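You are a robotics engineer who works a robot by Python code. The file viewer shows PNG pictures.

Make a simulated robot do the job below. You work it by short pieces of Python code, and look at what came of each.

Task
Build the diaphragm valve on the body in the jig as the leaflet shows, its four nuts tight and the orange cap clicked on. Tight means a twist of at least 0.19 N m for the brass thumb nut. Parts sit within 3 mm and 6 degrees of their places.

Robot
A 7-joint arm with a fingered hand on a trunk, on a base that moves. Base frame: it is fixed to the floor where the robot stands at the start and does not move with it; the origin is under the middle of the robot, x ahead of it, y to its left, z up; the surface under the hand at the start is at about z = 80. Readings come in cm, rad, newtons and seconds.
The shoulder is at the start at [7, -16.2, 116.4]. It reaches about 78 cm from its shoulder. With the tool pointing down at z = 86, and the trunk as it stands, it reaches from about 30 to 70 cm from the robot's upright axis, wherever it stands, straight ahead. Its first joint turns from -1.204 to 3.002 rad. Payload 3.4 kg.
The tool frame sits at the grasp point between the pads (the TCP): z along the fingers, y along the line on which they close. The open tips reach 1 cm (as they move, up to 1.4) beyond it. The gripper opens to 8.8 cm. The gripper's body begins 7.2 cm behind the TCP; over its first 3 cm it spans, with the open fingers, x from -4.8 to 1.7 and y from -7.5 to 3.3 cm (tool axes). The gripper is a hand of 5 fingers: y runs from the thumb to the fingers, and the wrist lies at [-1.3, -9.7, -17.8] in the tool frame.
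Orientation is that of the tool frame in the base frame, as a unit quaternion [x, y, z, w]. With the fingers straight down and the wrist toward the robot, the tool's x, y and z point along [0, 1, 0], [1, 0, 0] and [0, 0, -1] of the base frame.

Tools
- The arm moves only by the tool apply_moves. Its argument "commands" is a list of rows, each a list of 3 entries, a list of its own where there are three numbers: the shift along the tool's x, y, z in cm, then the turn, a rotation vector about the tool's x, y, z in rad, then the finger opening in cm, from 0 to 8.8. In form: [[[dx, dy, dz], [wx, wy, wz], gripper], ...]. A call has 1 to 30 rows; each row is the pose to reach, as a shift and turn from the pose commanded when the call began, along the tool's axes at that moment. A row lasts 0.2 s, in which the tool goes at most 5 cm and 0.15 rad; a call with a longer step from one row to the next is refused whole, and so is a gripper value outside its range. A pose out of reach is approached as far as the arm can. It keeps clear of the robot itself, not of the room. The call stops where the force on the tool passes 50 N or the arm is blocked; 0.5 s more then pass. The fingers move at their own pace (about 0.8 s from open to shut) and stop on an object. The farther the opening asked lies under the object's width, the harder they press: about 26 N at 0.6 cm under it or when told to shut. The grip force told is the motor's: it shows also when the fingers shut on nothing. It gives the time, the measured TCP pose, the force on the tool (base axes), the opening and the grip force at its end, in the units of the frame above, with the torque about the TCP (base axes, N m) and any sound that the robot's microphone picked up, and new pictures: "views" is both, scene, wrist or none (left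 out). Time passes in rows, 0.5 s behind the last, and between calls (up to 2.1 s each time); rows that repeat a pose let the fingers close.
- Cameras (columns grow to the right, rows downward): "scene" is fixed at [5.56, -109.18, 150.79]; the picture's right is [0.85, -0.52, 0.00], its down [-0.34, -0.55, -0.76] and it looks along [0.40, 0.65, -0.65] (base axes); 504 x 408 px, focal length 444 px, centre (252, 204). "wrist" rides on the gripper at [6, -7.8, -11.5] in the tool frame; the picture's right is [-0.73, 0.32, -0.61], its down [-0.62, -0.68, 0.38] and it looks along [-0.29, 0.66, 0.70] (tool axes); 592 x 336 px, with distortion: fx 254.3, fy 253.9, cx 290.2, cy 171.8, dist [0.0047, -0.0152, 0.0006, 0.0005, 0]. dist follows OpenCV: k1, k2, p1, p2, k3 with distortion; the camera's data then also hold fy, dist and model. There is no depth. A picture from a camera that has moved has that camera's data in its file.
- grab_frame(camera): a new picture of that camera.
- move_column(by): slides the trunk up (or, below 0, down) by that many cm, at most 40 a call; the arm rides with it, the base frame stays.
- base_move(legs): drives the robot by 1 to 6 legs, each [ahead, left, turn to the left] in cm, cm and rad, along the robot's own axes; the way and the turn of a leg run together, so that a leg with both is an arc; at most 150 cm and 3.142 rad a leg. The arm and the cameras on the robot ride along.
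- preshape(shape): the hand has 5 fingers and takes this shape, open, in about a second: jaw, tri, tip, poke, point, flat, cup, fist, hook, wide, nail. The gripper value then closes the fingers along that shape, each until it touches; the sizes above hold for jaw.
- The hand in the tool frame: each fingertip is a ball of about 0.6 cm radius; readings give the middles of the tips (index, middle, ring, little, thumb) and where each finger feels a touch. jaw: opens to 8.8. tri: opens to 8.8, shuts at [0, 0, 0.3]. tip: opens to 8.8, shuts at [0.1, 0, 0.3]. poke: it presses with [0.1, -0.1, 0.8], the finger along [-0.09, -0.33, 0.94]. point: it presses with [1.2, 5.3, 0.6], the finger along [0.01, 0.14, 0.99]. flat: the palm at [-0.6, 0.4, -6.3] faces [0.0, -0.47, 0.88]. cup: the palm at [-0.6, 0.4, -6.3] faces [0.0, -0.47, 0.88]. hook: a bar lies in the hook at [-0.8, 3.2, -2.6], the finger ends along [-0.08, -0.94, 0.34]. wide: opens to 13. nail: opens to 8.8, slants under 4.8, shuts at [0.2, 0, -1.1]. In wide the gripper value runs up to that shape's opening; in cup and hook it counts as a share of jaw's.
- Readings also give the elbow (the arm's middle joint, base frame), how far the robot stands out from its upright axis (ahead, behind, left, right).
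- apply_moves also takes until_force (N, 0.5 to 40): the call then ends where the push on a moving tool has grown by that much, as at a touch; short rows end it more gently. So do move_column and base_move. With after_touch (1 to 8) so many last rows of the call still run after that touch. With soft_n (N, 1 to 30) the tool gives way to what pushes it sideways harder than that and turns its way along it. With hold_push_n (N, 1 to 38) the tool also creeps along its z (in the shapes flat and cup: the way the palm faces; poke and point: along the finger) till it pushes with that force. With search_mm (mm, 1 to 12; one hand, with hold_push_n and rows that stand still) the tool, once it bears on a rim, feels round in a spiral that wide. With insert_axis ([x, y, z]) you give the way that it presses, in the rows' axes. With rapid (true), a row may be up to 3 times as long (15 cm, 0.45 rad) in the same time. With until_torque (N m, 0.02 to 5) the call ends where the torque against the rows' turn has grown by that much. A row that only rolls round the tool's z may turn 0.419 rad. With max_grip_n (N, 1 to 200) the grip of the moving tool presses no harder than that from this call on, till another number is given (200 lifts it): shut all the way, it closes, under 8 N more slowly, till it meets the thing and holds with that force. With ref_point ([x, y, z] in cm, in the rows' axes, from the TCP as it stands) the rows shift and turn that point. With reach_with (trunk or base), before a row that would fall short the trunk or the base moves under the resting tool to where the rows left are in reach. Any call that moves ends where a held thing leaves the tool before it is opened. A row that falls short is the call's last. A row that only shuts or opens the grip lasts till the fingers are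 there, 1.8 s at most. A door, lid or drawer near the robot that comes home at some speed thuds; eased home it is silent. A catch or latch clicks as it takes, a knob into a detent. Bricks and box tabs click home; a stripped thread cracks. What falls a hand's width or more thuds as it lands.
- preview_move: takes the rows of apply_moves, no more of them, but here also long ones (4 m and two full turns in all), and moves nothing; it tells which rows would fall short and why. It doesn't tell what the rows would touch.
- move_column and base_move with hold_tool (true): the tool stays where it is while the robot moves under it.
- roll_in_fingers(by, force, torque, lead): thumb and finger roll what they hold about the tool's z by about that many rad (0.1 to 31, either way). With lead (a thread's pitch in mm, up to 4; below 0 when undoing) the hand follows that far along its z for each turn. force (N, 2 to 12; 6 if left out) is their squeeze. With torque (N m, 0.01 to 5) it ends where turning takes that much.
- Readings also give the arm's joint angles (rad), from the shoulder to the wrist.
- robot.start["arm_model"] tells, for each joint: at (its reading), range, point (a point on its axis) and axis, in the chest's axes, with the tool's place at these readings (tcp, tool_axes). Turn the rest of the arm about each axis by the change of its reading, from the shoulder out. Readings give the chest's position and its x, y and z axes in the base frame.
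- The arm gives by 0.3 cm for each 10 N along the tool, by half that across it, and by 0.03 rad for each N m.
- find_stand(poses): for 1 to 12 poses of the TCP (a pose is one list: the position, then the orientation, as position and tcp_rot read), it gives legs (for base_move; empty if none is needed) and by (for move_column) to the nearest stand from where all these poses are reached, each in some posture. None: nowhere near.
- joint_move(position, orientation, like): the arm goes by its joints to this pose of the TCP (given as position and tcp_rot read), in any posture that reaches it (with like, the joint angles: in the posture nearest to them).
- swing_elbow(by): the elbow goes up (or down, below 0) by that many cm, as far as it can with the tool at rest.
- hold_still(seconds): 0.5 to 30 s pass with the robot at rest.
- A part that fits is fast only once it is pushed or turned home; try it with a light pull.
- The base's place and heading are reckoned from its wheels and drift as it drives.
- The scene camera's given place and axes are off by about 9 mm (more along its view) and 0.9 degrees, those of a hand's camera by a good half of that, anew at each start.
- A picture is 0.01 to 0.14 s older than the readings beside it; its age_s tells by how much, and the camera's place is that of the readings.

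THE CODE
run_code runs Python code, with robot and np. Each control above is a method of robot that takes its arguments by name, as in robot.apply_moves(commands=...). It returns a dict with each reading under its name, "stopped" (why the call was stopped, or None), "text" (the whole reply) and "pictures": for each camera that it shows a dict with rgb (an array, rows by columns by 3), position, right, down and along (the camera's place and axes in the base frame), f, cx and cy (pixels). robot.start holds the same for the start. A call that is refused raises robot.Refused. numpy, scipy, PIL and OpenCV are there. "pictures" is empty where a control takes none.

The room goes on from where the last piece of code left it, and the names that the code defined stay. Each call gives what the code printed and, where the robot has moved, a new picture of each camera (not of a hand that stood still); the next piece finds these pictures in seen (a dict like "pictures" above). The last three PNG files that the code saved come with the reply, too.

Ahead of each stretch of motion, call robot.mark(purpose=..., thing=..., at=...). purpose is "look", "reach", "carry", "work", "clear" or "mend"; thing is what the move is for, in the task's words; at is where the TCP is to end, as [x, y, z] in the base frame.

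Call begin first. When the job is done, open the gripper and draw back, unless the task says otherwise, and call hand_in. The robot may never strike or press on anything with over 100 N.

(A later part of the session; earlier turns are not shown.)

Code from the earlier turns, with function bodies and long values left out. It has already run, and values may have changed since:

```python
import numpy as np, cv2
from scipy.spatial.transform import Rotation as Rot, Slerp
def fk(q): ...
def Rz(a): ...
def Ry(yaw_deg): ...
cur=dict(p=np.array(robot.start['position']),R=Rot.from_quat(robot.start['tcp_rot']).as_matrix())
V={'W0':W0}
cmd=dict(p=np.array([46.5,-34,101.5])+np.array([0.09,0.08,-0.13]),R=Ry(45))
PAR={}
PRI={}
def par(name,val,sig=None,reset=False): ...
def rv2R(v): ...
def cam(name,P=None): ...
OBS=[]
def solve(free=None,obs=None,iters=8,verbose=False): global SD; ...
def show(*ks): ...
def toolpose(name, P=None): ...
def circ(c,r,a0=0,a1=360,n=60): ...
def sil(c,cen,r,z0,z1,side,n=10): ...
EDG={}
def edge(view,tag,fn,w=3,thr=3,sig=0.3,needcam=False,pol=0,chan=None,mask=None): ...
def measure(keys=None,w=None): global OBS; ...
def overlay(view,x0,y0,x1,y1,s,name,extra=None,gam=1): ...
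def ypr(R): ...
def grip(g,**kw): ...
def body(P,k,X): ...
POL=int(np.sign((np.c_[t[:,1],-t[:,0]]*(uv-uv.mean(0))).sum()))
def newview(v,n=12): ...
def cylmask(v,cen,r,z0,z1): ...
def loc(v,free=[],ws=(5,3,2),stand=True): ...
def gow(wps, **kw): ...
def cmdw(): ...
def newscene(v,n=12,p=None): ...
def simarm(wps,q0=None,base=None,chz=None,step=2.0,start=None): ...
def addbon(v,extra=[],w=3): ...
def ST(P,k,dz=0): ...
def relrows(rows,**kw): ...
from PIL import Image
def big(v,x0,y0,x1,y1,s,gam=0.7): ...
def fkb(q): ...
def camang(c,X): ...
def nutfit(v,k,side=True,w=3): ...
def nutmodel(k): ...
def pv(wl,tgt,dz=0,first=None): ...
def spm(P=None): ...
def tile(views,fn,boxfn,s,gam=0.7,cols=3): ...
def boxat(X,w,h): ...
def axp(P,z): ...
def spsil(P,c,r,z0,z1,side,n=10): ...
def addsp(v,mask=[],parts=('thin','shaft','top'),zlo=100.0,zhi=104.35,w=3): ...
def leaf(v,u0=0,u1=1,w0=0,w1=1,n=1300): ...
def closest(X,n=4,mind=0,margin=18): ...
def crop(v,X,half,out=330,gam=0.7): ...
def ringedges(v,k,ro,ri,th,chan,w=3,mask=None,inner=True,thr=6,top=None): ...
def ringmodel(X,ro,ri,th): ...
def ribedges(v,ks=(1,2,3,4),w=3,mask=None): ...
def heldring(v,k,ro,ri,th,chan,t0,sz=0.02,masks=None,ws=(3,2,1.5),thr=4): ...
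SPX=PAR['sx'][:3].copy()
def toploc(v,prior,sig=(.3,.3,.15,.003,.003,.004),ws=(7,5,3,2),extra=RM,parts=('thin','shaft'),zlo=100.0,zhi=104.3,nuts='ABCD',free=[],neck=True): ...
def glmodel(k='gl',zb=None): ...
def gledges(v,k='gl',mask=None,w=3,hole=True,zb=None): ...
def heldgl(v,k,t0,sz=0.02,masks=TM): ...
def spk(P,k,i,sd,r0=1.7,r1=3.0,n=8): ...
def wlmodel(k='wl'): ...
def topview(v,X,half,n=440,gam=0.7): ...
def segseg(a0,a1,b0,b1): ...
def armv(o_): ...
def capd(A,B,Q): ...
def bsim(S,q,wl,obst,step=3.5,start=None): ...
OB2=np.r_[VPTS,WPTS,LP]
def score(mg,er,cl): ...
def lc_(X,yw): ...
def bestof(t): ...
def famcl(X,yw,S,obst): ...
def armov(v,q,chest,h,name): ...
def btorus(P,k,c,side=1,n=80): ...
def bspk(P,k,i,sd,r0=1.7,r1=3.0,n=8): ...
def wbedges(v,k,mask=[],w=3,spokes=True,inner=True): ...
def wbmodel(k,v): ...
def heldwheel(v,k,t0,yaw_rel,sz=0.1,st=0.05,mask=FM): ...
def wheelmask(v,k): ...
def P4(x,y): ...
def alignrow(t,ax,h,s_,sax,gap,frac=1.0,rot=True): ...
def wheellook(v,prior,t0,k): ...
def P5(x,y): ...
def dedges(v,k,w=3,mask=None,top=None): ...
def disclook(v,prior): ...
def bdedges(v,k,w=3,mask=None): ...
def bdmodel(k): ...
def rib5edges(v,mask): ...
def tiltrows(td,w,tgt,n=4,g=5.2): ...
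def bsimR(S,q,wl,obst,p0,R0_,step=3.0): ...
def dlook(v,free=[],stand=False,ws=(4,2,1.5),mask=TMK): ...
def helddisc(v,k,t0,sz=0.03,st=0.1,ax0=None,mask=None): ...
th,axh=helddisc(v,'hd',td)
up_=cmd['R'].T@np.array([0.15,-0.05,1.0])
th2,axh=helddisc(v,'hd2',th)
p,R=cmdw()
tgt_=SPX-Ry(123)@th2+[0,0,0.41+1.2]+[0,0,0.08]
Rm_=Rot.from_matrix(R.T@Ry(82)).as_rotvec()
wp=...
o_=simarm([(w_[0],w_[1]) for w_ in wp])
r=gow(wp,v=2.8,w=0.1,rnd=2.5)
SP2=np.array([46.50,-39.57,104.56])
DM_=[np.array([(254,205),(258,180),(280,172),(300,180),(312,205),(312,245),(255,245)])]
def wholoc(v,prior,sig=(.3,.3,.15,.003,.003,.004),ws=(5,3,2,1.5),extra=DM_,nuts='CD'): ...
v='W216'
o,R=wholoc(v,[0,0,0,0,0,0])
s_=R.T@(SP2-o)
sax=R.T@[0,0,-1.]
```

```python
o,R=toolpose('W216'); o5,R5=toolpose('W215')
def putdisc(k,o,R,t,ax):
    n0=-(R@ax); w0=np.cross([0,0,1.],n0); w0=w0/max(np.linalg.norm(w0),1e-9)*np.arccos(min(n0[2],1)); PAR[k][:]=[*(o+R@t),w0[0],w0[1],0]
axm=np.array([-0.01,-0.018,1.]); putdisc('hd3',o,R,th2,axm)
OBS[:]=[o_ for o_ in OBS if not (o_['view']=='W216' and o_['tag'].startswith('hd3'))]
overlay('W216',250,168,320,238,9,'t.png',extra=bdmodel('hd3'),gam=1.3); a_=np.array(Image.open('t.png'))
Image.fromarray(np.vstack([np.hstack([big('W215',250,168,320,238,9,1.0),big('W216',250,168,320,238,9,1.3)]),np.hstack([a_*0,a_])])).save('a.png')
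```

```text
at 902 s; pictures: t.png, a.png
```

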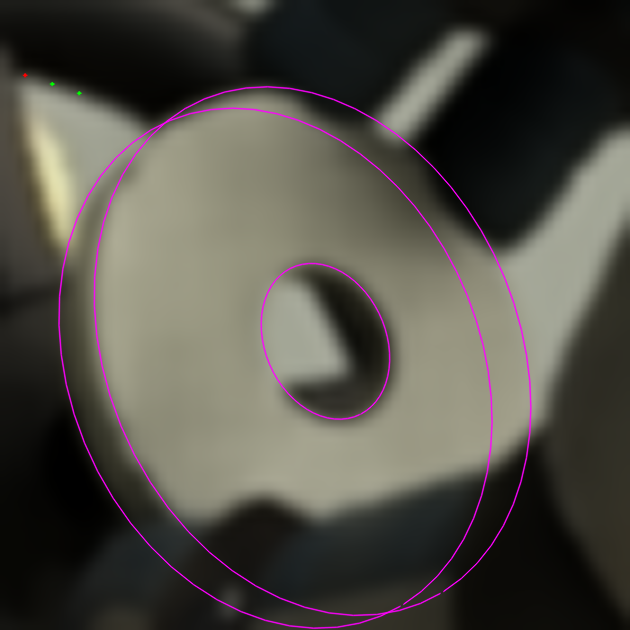

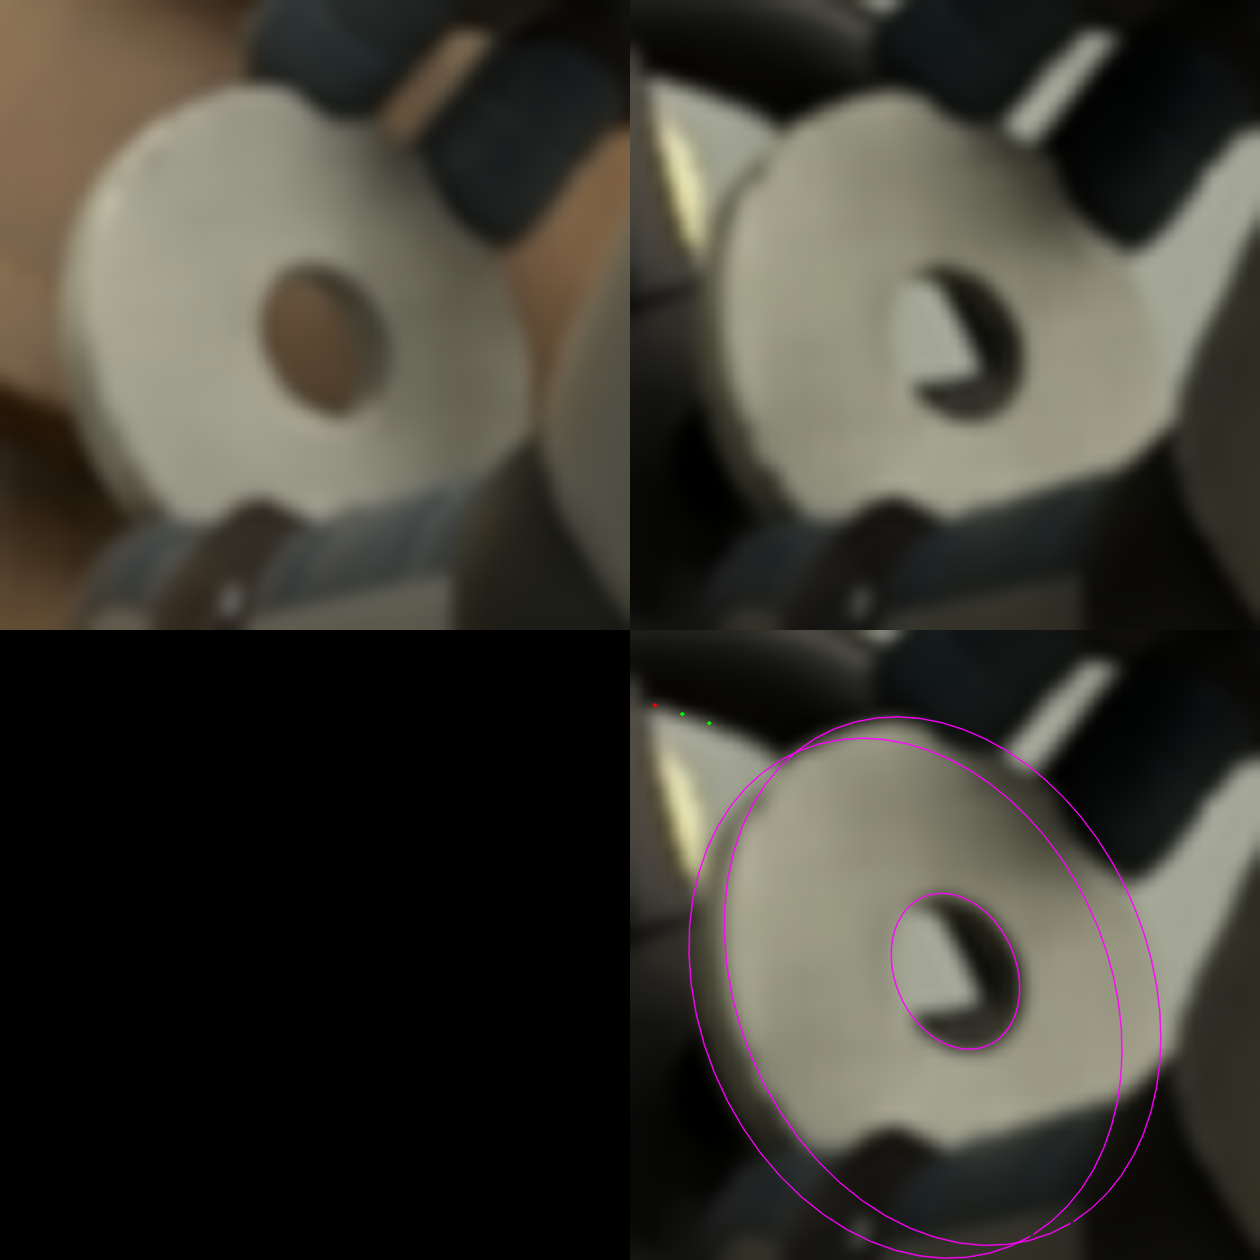

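```python
th=np.array([-0.04,-0.11,-0.03]); d=s_-th-[0,0,0.41]
r=relrows([[[float(d[0]),float(d[1]),float(d[2]*0.5)],[0,0,0],0],[[float(d[0]),float(d[1]),float(d[2]-0.17)],[0,0,0],0]],until_force=2.2)
def dview(v,prior):
    newview(v,32); o,R=wholoc(v,prior,sig=(.15,.15,.1,.002,.002,.002),ws=(4,3,2,1.5))
    s_=R.T@(SP2-o); print('spindle top in tool',s_.round(3),ypr(R),cur['r']['fingertips'])
    putdisc('hd3',o,R,th,axm)
    overlay(v,250,168,320,238,9,'t.png',extra=bdmodel('hd3')+[circ(SP2,0.5,0,359)],gam=1.0)
    Image.fromarray(np.hstack([big(v,250,168,320,238,9,1.0),np.array(Image.open('t.png'))])).save('a.png'); return s_
s_=dview('W217',PAR['v_W216'].copy())
```

```text
t 902.8 p [46.76, -39.77, 105.22] ypr [123.61  -0.11  -0.03] F [0.9, -0.3, 0.0] M [0.0, -0.01, 0.01] g 2.82 1.6 stop None
    touch : [[0.52, 1.48, 0.31], [-0.55, 1.63, 0.36], None, None, [-0.16, -1.79, 0.37]]
    joints allow a turn about the tool's z of : [0.698, -2.269]
fit: n 169 median|r| 0.118
fit: n 169 median|r| 0.094
fit: n 234 median|r| 0.128
fit: n 231 median|r| 0.126
v_W217 [ 0.067   0.0175 -0.1838 -0.0001  0.0038  0.0012] +- [0.016 0.015 0.011 0.001 0.001 0.001]
spindle top in tool [-0.085 -0.167  0.571] [123.26  -0.21   0.08] [[0.85, 1.99, 0.4], [-0.69, 2.04, 0.34], [-2.05, -0.51, -4.87], [-3.14, -0.69, -5.37], [-0.07, -2.34, 0.25]]
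at 903 s; pictures: scene, wrist, t.png, a.png
```

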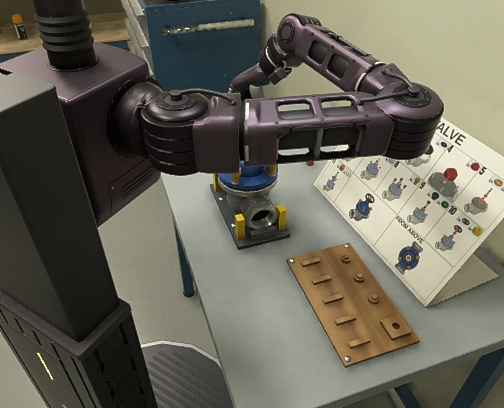

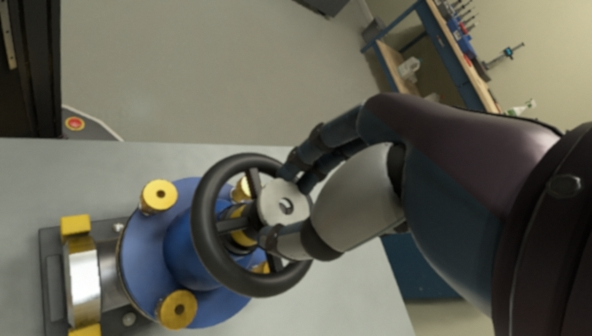

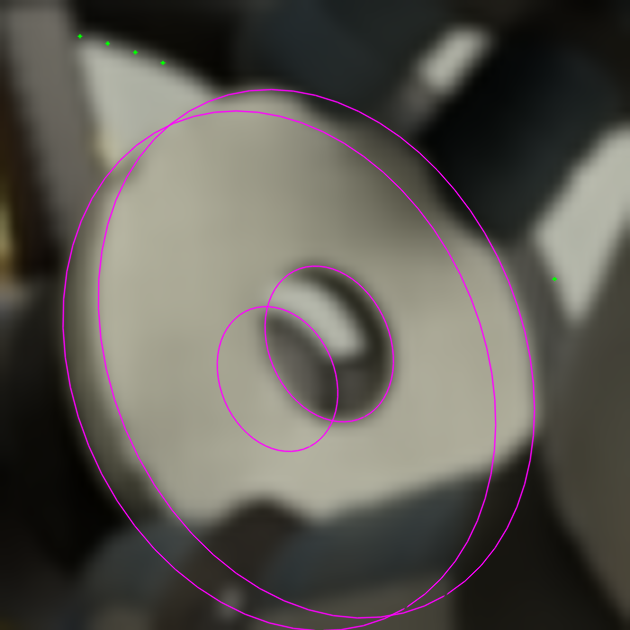

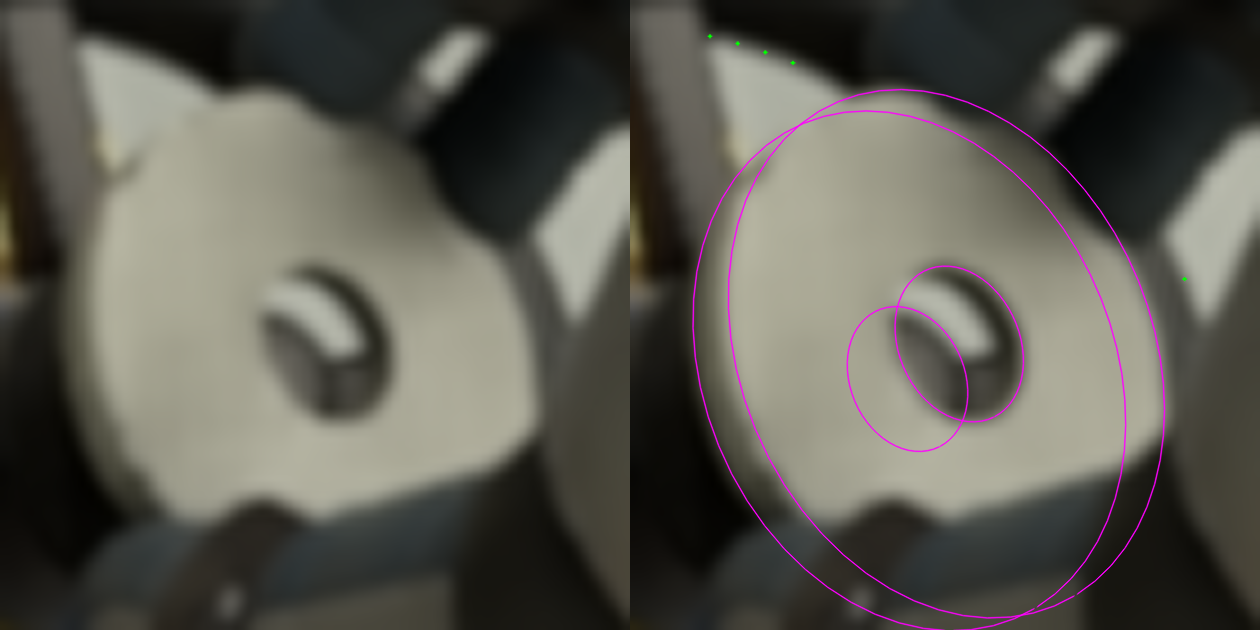

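```python
d=s_-th-[0,0,0.41]
r=relrows([[[float(d[0]),float(d[1]),z],[0,0,0],0] for z in (0.05,0.17,0.28,0.39)],until_force=2.2)
s_=dview('W218',PAR['v_W217'].copy())
```

```text
t 904.0 p [46.83, -39.74, 104.91] ypr [123.61  -0.08  -0.14] F [0.0, 0.5, 0.5] M [0.0, 0.04, -0.01] g 2.82 2.5 stop None
    touch : [[0.54, 1.5, 0.39], [-0.55, 1.61, 0.36], None, None, [-0.22, -1.81, 0.3]]
    joints allow a turn about the tool's z of : [0.698, -2.269]
fit: n 168 median|r| 0.099
fit: n 169 median|r| 0.099
fit: n 235 median|r| 0.124
fit: n 227 median|r| 0.119
v_W218 [ 0.048  -0.0152 -0.0922  0.      0.0021  0.0016] +- [0.015 0.015 0.011 0.001 0.001 0.001]
spindle top in tool [-0.069 -0.087  0.232] [123.27  -0.1    0.04] [[0.85, 1.99, 0.4], [-0.69, 2.04, 0.34], [-2.05, -0.51, -4.87], [-3.14, -0.69, -5.37], [-0.07, -2.34, 0.25]]
at 904 s; pictures: scene, wrist, t.png, a.png
```

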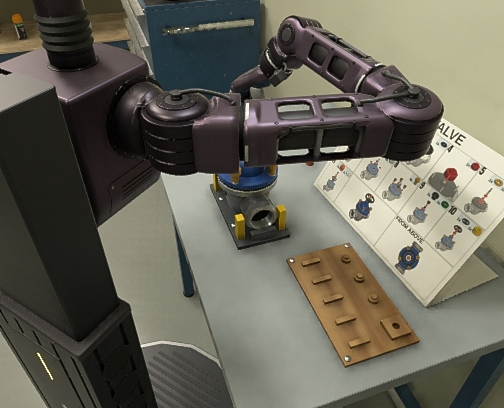

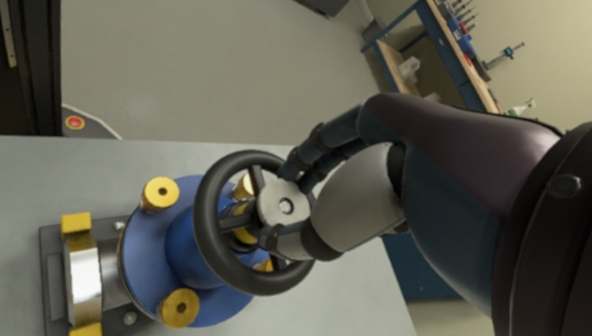

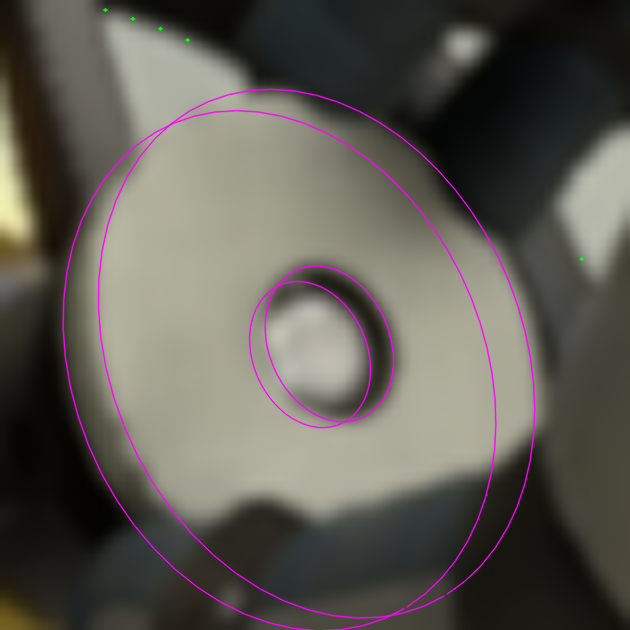

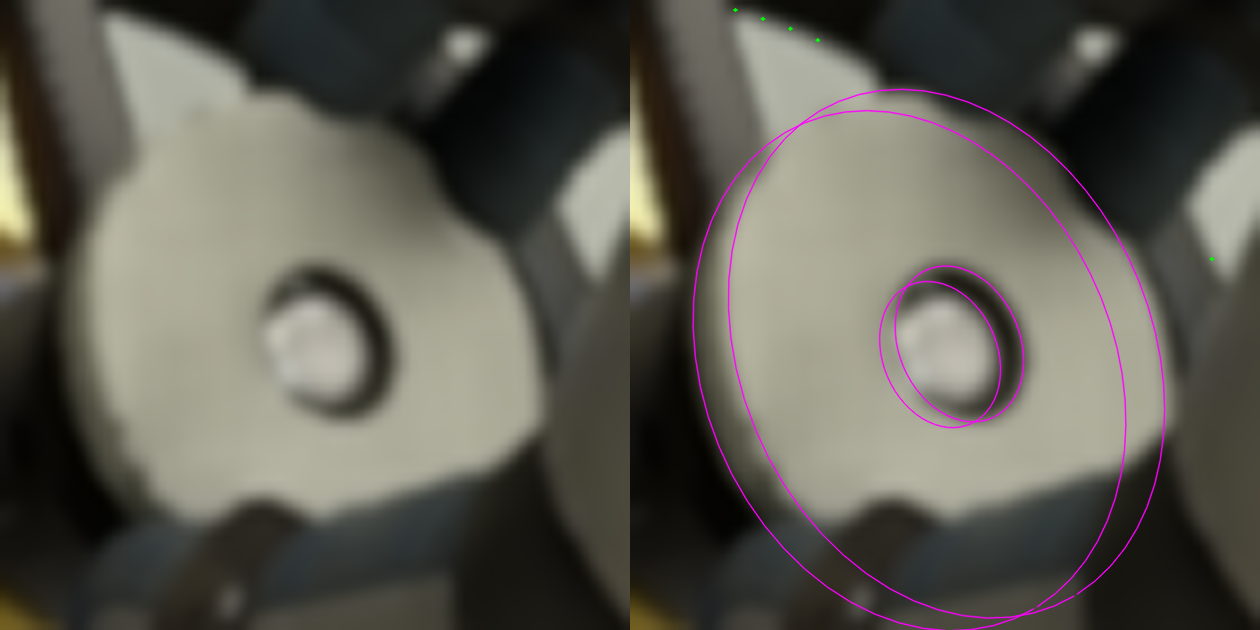

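```python
r=relrows([[[-0.02,0.01,z],[0,0,0],0] for z in (0.15,0.35,0.6,0.85,1.05)],until_force=2.2)
s_=dview('W219',PAR['v_W218'].copy())
```

```text
t 905.6 p [46.74, -39.66, 103.8] ypr [123.61  -0.08  -0.14] F [0.2, 0.2, -1.1] M [-0.01, 0.02, -0.03] g 2.79 1.9 stop None
    touch : [[0.45, 1.51, 0.34], [-0.56, 1.6, 0.3], None, None, [-0.21, -1.79, 0.31]]
    joints allow a turn about the tool's z of : [0.698, -2.443]
fit: n 166 median|r| 0.184
fit: n 165 median|r| 0.122
fit: n 224 median|r| 0.148
fit: n 221 median|r| 0.145
v_W219 [-0.1429 -0.0628  0.0216  0.0002  0.0018  0.002 ] +- [0.015 0.013 0.011 0.001 0.001 0.001]
spindle top in tool [-0.042 -0.153 -0.847] [123.27  -0.11   0.07] [[0.85, 1.99, 0.4], [-0.69, 2.04, 0.34], [-2.05, -0.51, -4.87], [-3.14, -0.69, -5.37], [-0.07, -2.34, 0.25]]
at 906 s; pictures: scene, wrist, t.png, a.png
```

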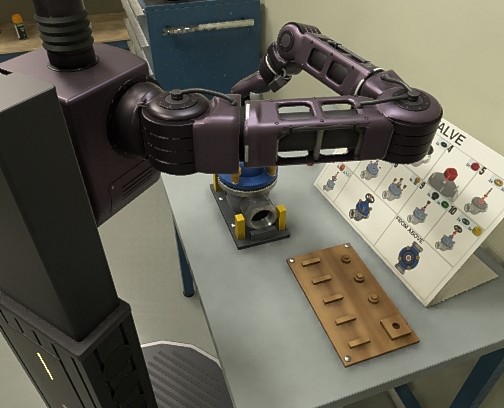

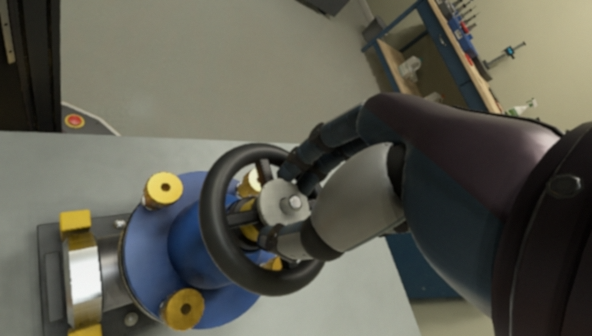

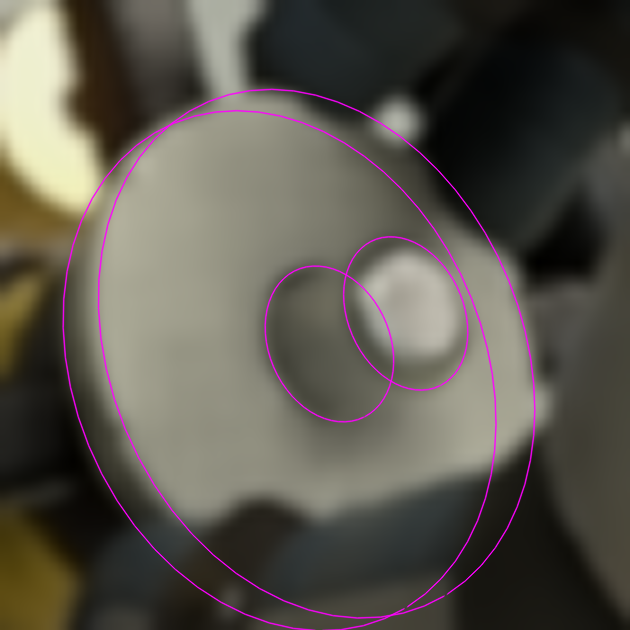

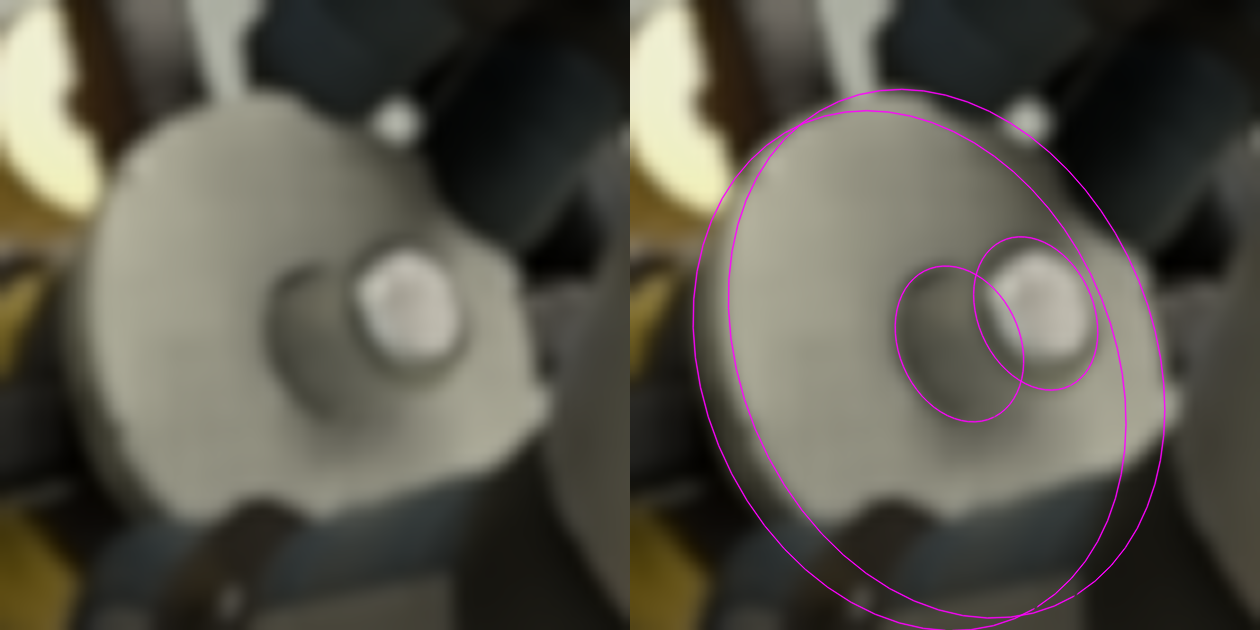

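```python
par('cp',[71.1,-31.4,81.5],[.4,.4,.3],reset=True); par('cpd',[0.98,1.3],[.15,.3],reset=True)
OCH=[.7,.1,-.8]
def cpedges(v,k='cp',w=3,mask=None):
    a=camang(cam(v),PAR[k][:3])
    edge(v,k+'_f',lambda P:circ(P[k][:3]-[0,0,0.04],P['cpd'][0],a+100,a+260,16),w=w,thr=8,chan=OCH,pol=-POL,mask=mask)
    edge(v,k+'_n',lambda P:circ(P[k][:3]-[0,0,P['cpd'][1]-0.02],P['cpd'][0],a-75,a+75,16),w=w,thr=6,chan=OCH,pol=-POL,mask=mask)
    for sd in (1,-1): edge(v,k+'_s%d'%sd,(lambda P,c,sd=sd:sil(c,P[k],P['cpd'][0],P[k][2]-P['cpd'][1]+0.15,P[k][2]-0.15,sd,6)),needcam=True,w=w,thr=8,chan=OCH,pol=0,mask=mask)
def cpmodel(k='cp'): X=PAR[k][:3]; d=PAR['cpd']; return [circ(X,d[0],0,359),circ(X-[0,0,d[1]],d[0],0,359)]
CV=['W64','W167','W17','W158','W112','S196']
for vv_ in CV: cpedges(vv_)
for w in (4,3,2): measure(lambda k:k[1].startswith('cp_'),w=w); solve(free=['cp','cpd'],obs=[o_ for o_ in OBS if o_['tag'].startswith('cp_')])
show('cp','cpd')
Image.fromarray(tile(CV,cpmodel,boxat(PAR['cp']-[0,0,0.6],36,36),12)).save('a.png')
OC=PAR['cp'].copy(); p,R=cmdw()
for yc_ in (10,25,40):
  for yq_ in (123,100):
    wl=[(p+[0,0,2.5],123),(p+[9,4,3],100),(OC+[-5,0,13],yc_+10),(OC+[0,0,3],yc_),(OC,yc_),(OC+[0,0,3],yc_),(OC+[-5,0,13],yc_+10),(SP2+[9,4,3],min(yq_,100)),(SP2+[0,0,2.3],yq_),(SP2+[0,0,0],yq_)]
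    S1=np.array([[*cur['r']['robot x, y, heading'],cur['r']['chest position'][2]]])
    q,mg,er,cl=bsimR(S1,np.array(cur['r']['joint angles']),wl,OB2,p,R)
    print(yc_,yq_,mg.round(2),er.round(2),cl.round(1),[lc_(X_,y_) for X_,y_ in wl[1:5]],pv(wl,cur['r']['robot x, y, heading'])[1].split('\n')[0][:120])
```

```text
fit: n 213 median|r| 0.333
fit: n 212 median|r| 0.329
fit: n 197 median|r| 0.299
cp [ 71.049 -31.458  81.719] +- [0.019 0.012 0.024]
cpd [0.985 1.244] +- [0.007 0.028]
10 123 [0.12] [0.] [2.9] [20.8, 7.6, 4.4, 4.3] every row is in reach
10 100 [0.12] [0.] [2.9] [20.8, 7.6, 4.4, 4.3] every row is in reach
25 123 [0.25] [0.] [3.7] [20.8, 8.2, 4.1, 3.1] every row is in reach
25 100 [0.13] [0.] [3.7] [20.8, 8.2, 4.1, 3.1] every row is in reach
40 123 [0.25] [0.] [4.7] [20.8, 9.0, 3.2, 2.3] every row is in reach
40 100 [0.13] [0.] [4.7] [20.8, 9.0, 3.2, 2.3] every row is in reach
at 906 s; pictures: scene, wrist, t.png, a.png
```

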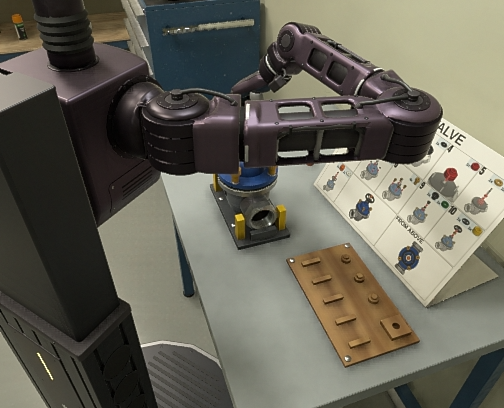

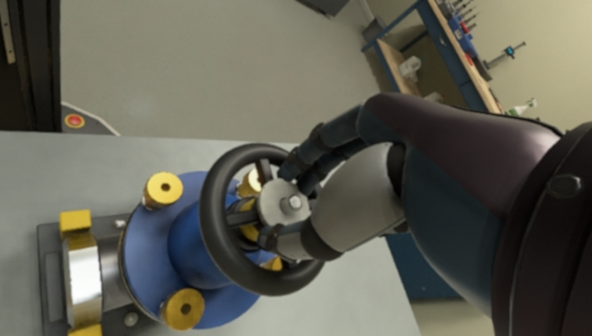

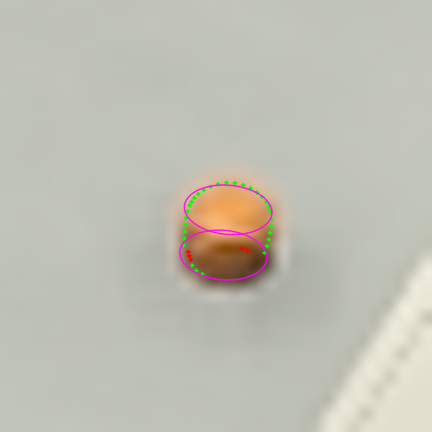

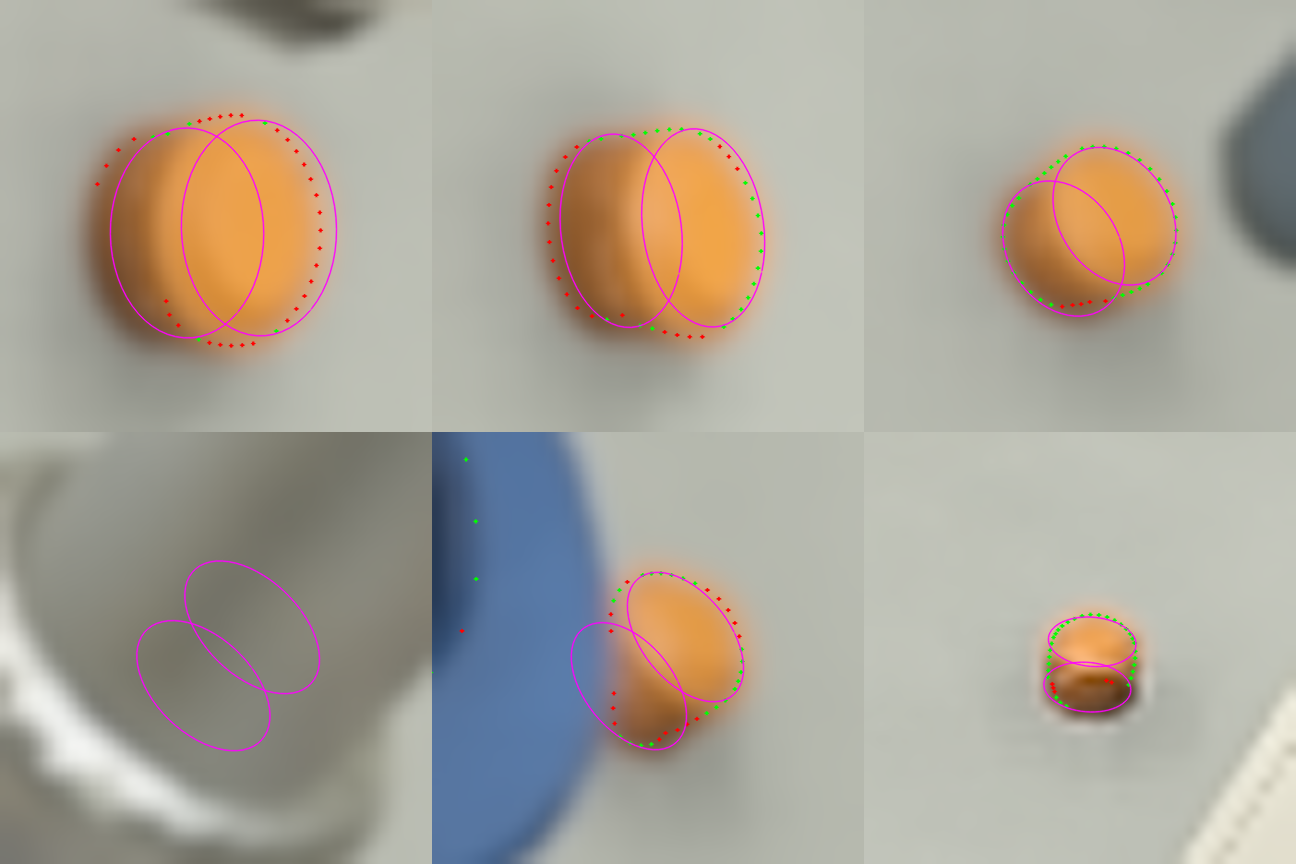

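```python
robot.mark(purpose='clear',thing='white disc',at=[46.7,-39.7,106.5])
r=grip(4.1)
newview('W220',24)
p,R=cmdw(); OC=np.array([71.05,-31.45,81.7])
robot.mark(purpose='reach',thing='orange cap',at=[71.3,-31.5,81.5])
wp=[(p+[0,0,2.8],Ry(123),4.1),(p+[9,4,3],Ry(100),4.0),(OC+[-5,0,13],Ry(35),3.8),(OC+[0,0,4],Ry(25),3.8),(OC+[0,0,2.2],Ry(25),3.8)]
r=gow(wp,v=3.8,w=0.13,rnd=1.5)
newview('W221',32); v='W221'; newscene('S221')
overlay(v,200,150,340,280,7,'a.png',extra=cpmodel(),gam=0.7)
Image.fromarray(big('W220',225,150,335,255,8,0.8)).save('b.png')
t_,Rq,P,A=fkb(np.array([r['joint angles']])); P=P@Rz(r['robot x, y, heading'][2]).T+r['chest position']; print(P[0].round(1),capd(P[:,2],P[:,3],OB2)-7,capd(P[:,3],P[:,5],OB2)-5.5)
```

```text
t 906.9 p [46.76, -39.68, 103.79] ypr [123.46  -0.08  -0.14] F [0.4, -0.6, 0.4] M [0.01, -0.02, 0.02] g 4.09 0.0 stop None
    mean force : [0.06, -0.02, -0.17]
    joints allow a turn about the tool's z of : [0.698, -2.443]
t 910.8 p [71.32, -31.45, 83.71] ypr [25.42 -0.03 -0.26] F [0.3, 0.2, -0.2] M [-0.01, 0.01, 0.02] g 3.89 0.1 stop None
    joints allow a turn about the tool's z of : [1.396, -0.524]
[[ 21.7 -53.  118.1]
 [ 24.7 -58.9 118.1]
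 [ 33.6 -60.1 115.8]
 [ 54.6 -60.2 109.8]
 [ 59.1 -53.2 106.7]
 [ 62.9 -36.7 101.5]
 [ 65.9 -35.3  97.1]] [11.0485025] [4.4786067]
at 911 s; pictures: scene, wrist, a.png, b.png
```

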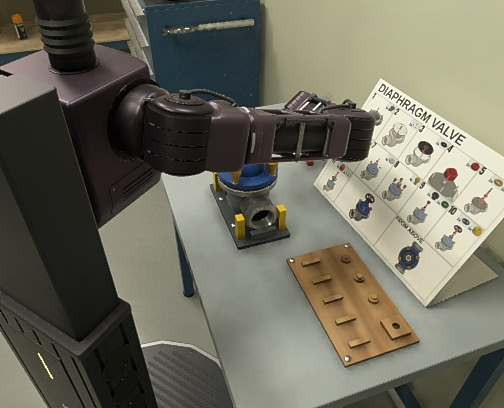

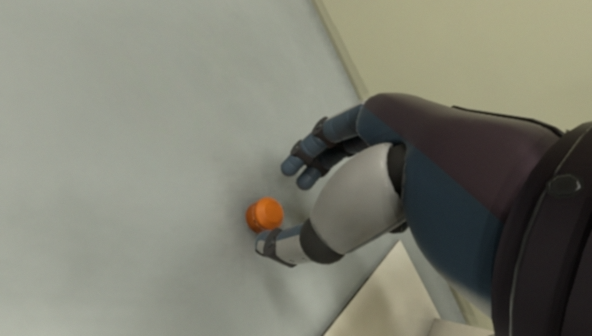

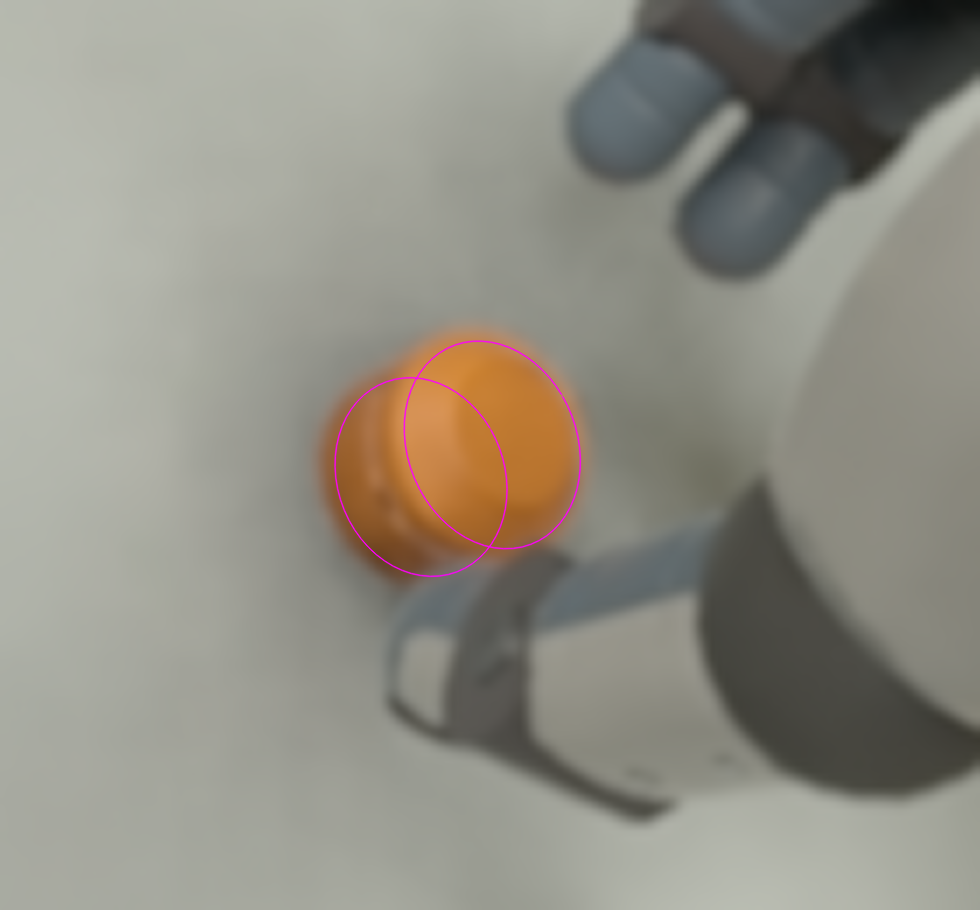

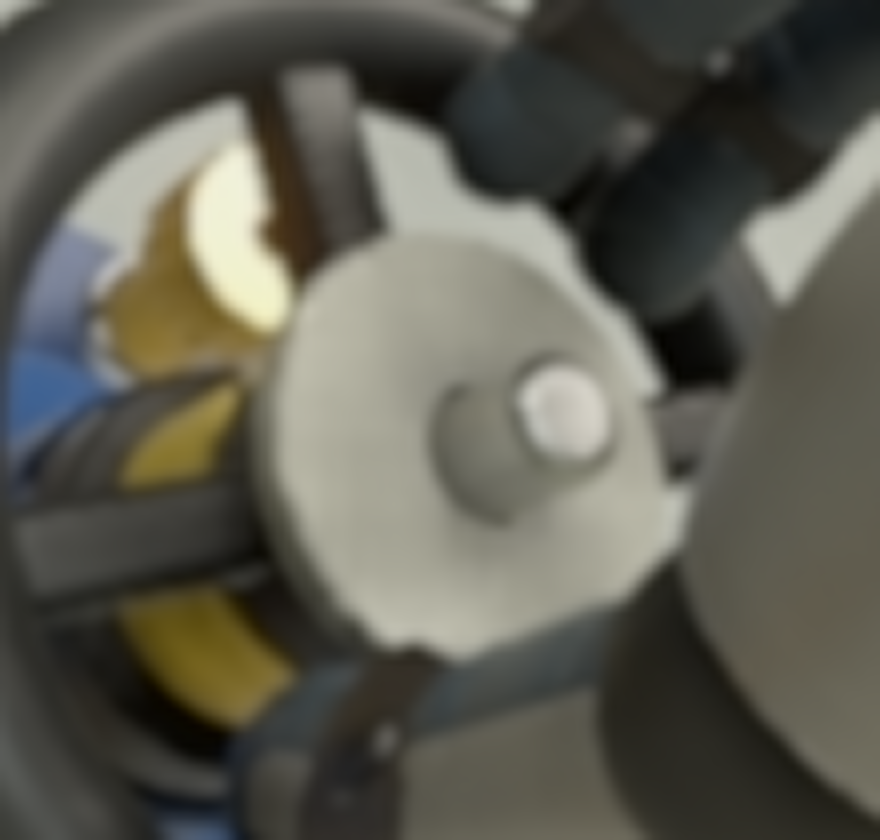

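```python
im=V['W221']['rgb'].astype(np.float32)
a_=big('W221',240,190,292,242,12,1.0)
g=cv2.resize(im[190:242,240:292].sum(2),None,fx=12,fy=12,interpolation=cv2.INTER_CUBIC); g=np.clip((g-150)/(400-150),0,1)*255
Image.fromarray(np.hstack([a_,np.repeat(g[...,None],3,2).astype(np.uint8)])).save('a.png')
Image.fromarray(np.hstack([crop(v,OC-[0,0,0.7],1.8,330,1.0) for v in ('W207','W208','W209','W60')])).save('b.png')
# leaflet icon of the cap
cands=[]
Xi=PAR['lBL']+0.135*(PAR['lBR']-PAR['lBL'])+0.30*(PAR['lTL']-PAR['lBL'])
print(closest(Xi,6))
Image.fromarray(np.hstack([leaf(c_[1],0.03,0.25,0.03,0.36,440) for c_ in closest(Xi,3)])).save('c.png')
```

```text
[(15.4, 'W65', 9, -167), (36.8, 'W31', 29, 176), (37.2, 'W30', 31, 175), (37.8, 'W29', 33, 175), (38.0, 'W11', 29, 179), (39.2, 'W139', 32, 158)]
at 911 s; pictures: a.png, b.png, c.png
```

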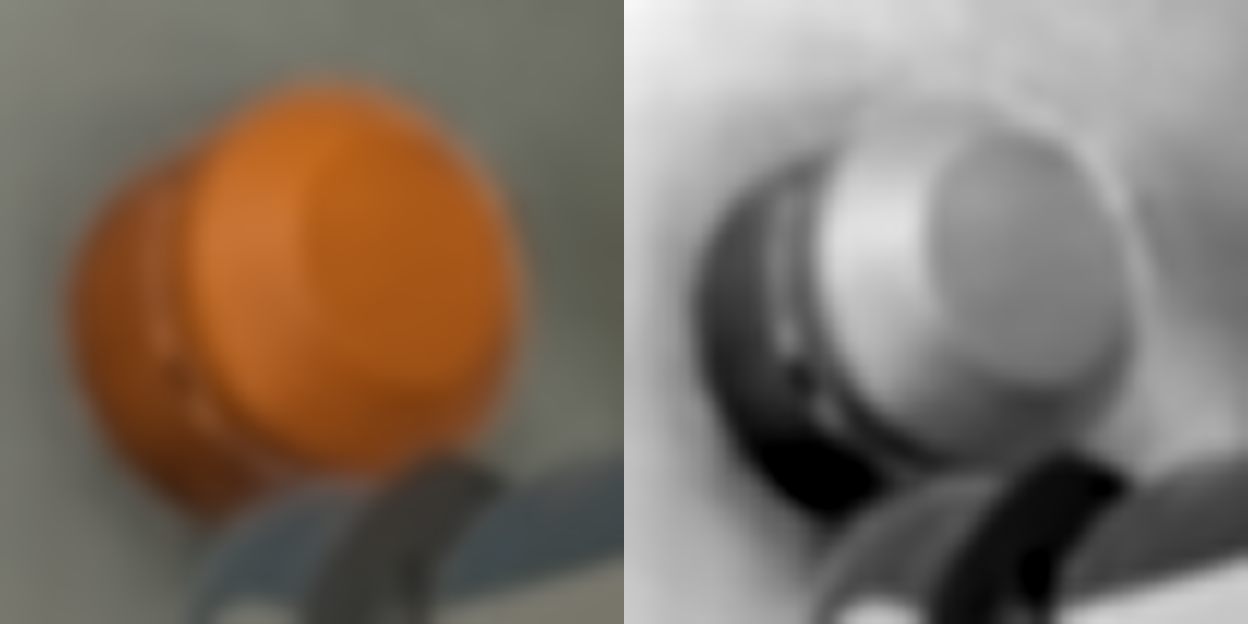

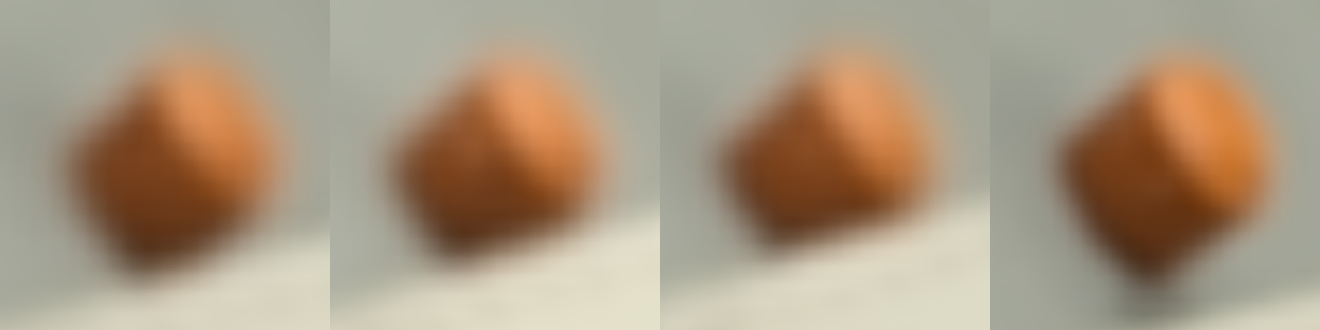

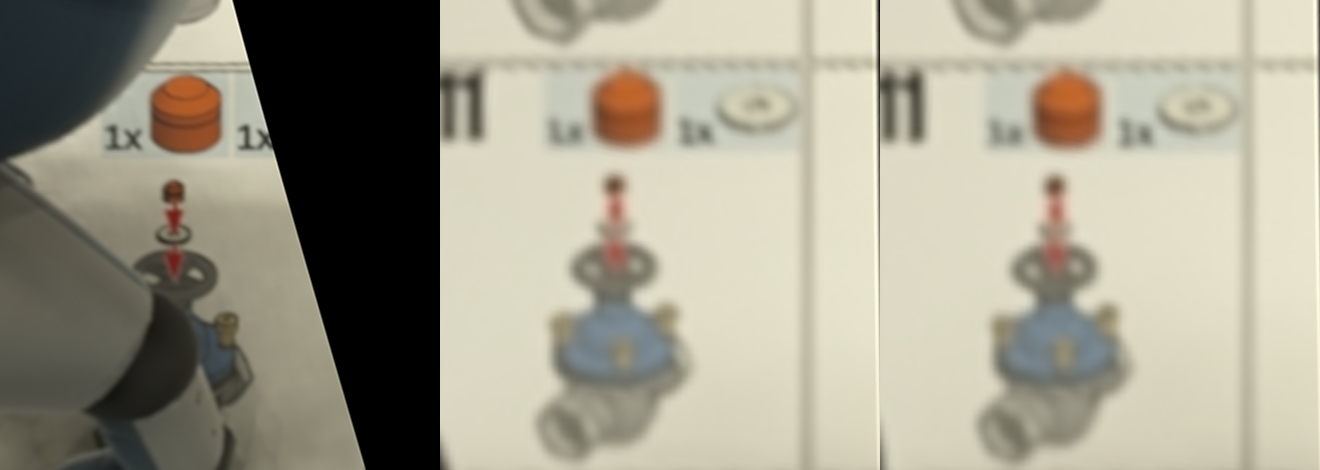

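```python
for k in [k for k in EDG if k[1].startswith('cp_')]: del EDG[k]
OBS[:]=[o_ for o_ in OBS if not o_['tag'].startswith('cp_')]
par('cb',[71.05,-31.45,80.3,0,0,0],[.4,.4,.02,1e-4,1e-4,1e-4],reset=True)   # bottom centre
par('cbd',[1.07,1.25,0.65,1.7],[.1,.3,.15,.3],reset=True) # r, cylinder height, top r, total height
def cbedges(v,k='cb',w=3,mask=None,fine_=True):
    c=cam(v); Rb=rv2R([PAR[k][3],PAR[k][4],0]); dl=Rb.T@(c['position']-PAR[k][:3]); a=np.degrees(np.arctan2(dl[1],dl[0])); el=np.degrees(np.arcsin(dl[2]/np.linalg.norm(dl)))
    edge(v,k+'_n',lambda P:body(P,k,circ([0,0,0.02],P['cbd'][0],a-75,a+75,16)),w=w,thr=6,chan=OCH,pol=-POL,mask=mask)
    for sd in (1,-1):
        edge(v,k+'_s%d'%sd,(lambda P,sd=sd:body(P,k,np.array([circ([0,0,z*P['cbd'][1]],P['cbd'][0],a+sd*85,a+sd*86,2)[0] for z in np.linspace(0.12,0.85,6)]))),w=w,thr=8,chan=OCH,pol=0,mask=mask)
        edge(v,k+'_u%d'%sd,(lambda P,sd=sd:body(P,k,circ([0,0,P['cbd'][1]],P['cbd'][0],*sorted((a+sd*95,a+sd*(135 if el>42 else 115))),7))),w=w,thr=8,chan=OCH,pol=-POL,mask=mask)
    if fine_:
        edge(v,k+'_c',lambda P:body(P,k,circ([0,0,P['cbd'][1]],P['cbd'][0],a-60,a+60,12)),w=w,thr=4,pol=-POL,mask=mask)
        edge(v,k+'_t',lambda P:body(P,k,circ([0,0,P['cbd'][3]],P['cbd'][2],a-45,a+25,10)),w=w,thr=3,pol=POL,mask=mask,sig=0.5)
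    if el<42: edge(v,k+'_tf',lambda P:body(P,k,circ([0,0,P['cbd'][3]],P['cbd'][2],a+150,a+210,6)),w=w,thr=8,chan=OCH,pol=-POL,mask=mask)
def cbmodel(k='cb'): d=PAR['cbd']; return [body(PAR,k,circ([0,0,z],r_,0,359)) for z,r_ in ((0,d[0]),(d[1],d[0]),(d[3],d[2]))]
v='W221'; PRI['v_'+v]=(np.array([0,0,0.1,0,0,0]),np.array([.4,.4,.07,.003,.003,.003])); PAR['v_'+v][:]=PRI['v_'+v][0]
CV=['W221','W64','W167','W17','W60','S196']
for vv_ in CV: cbedges(vv_,fine_=(vv_=='W221'))
sav={vv_:PAR['v_'+vv_].copy() for vv_ in CV[1:-1]}
for w in (3,2,1.5): measure(lambda k:k[1].startswith('cb_'),w=w); solve(free=['cb','cbd','v_W221'],obs=[o_ for o_ in OBS if o_['tag'].startswith('cb_')])
show('cb','cbd','v_W221')
o,R=toolpose(v); tb=R.T@(PAR['cb'][:3]-o); print('cap bottom in tool',tb, 'by reading',cur['p'][2]-80.2)
Image.fromarray(tile(CV,cbmodel,boxat(PAR['cb'][:3]+[0,0,0.8],48,48),9)).save('a.png')
```

```text
fit: n 252 median|r| 0.28
fit: n 257 median|r| 0.269
fit: n 258 median|r| 0.272
cb [ 71.07  -31.475  80.333  -0.      0.     -0.   ] +- [0.012 0.01  0.012 0.    0.    0.   ]
cbd [1.003 1.289 0.606 1.713] +- [0.005 0.015 0.017 0.017]
v_W221 [ 0.1174 -0.0789 -0.0406 -0.0001  0.0023 -0.    ] +- [0.07  0.052 0.062 0.003 0.003 0.003]
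cap bottom in tool [-0.08010319  0.07521251  3.29723066] by reading 3.509999999999991
at 911 s; pictures: t.png, a.png
```

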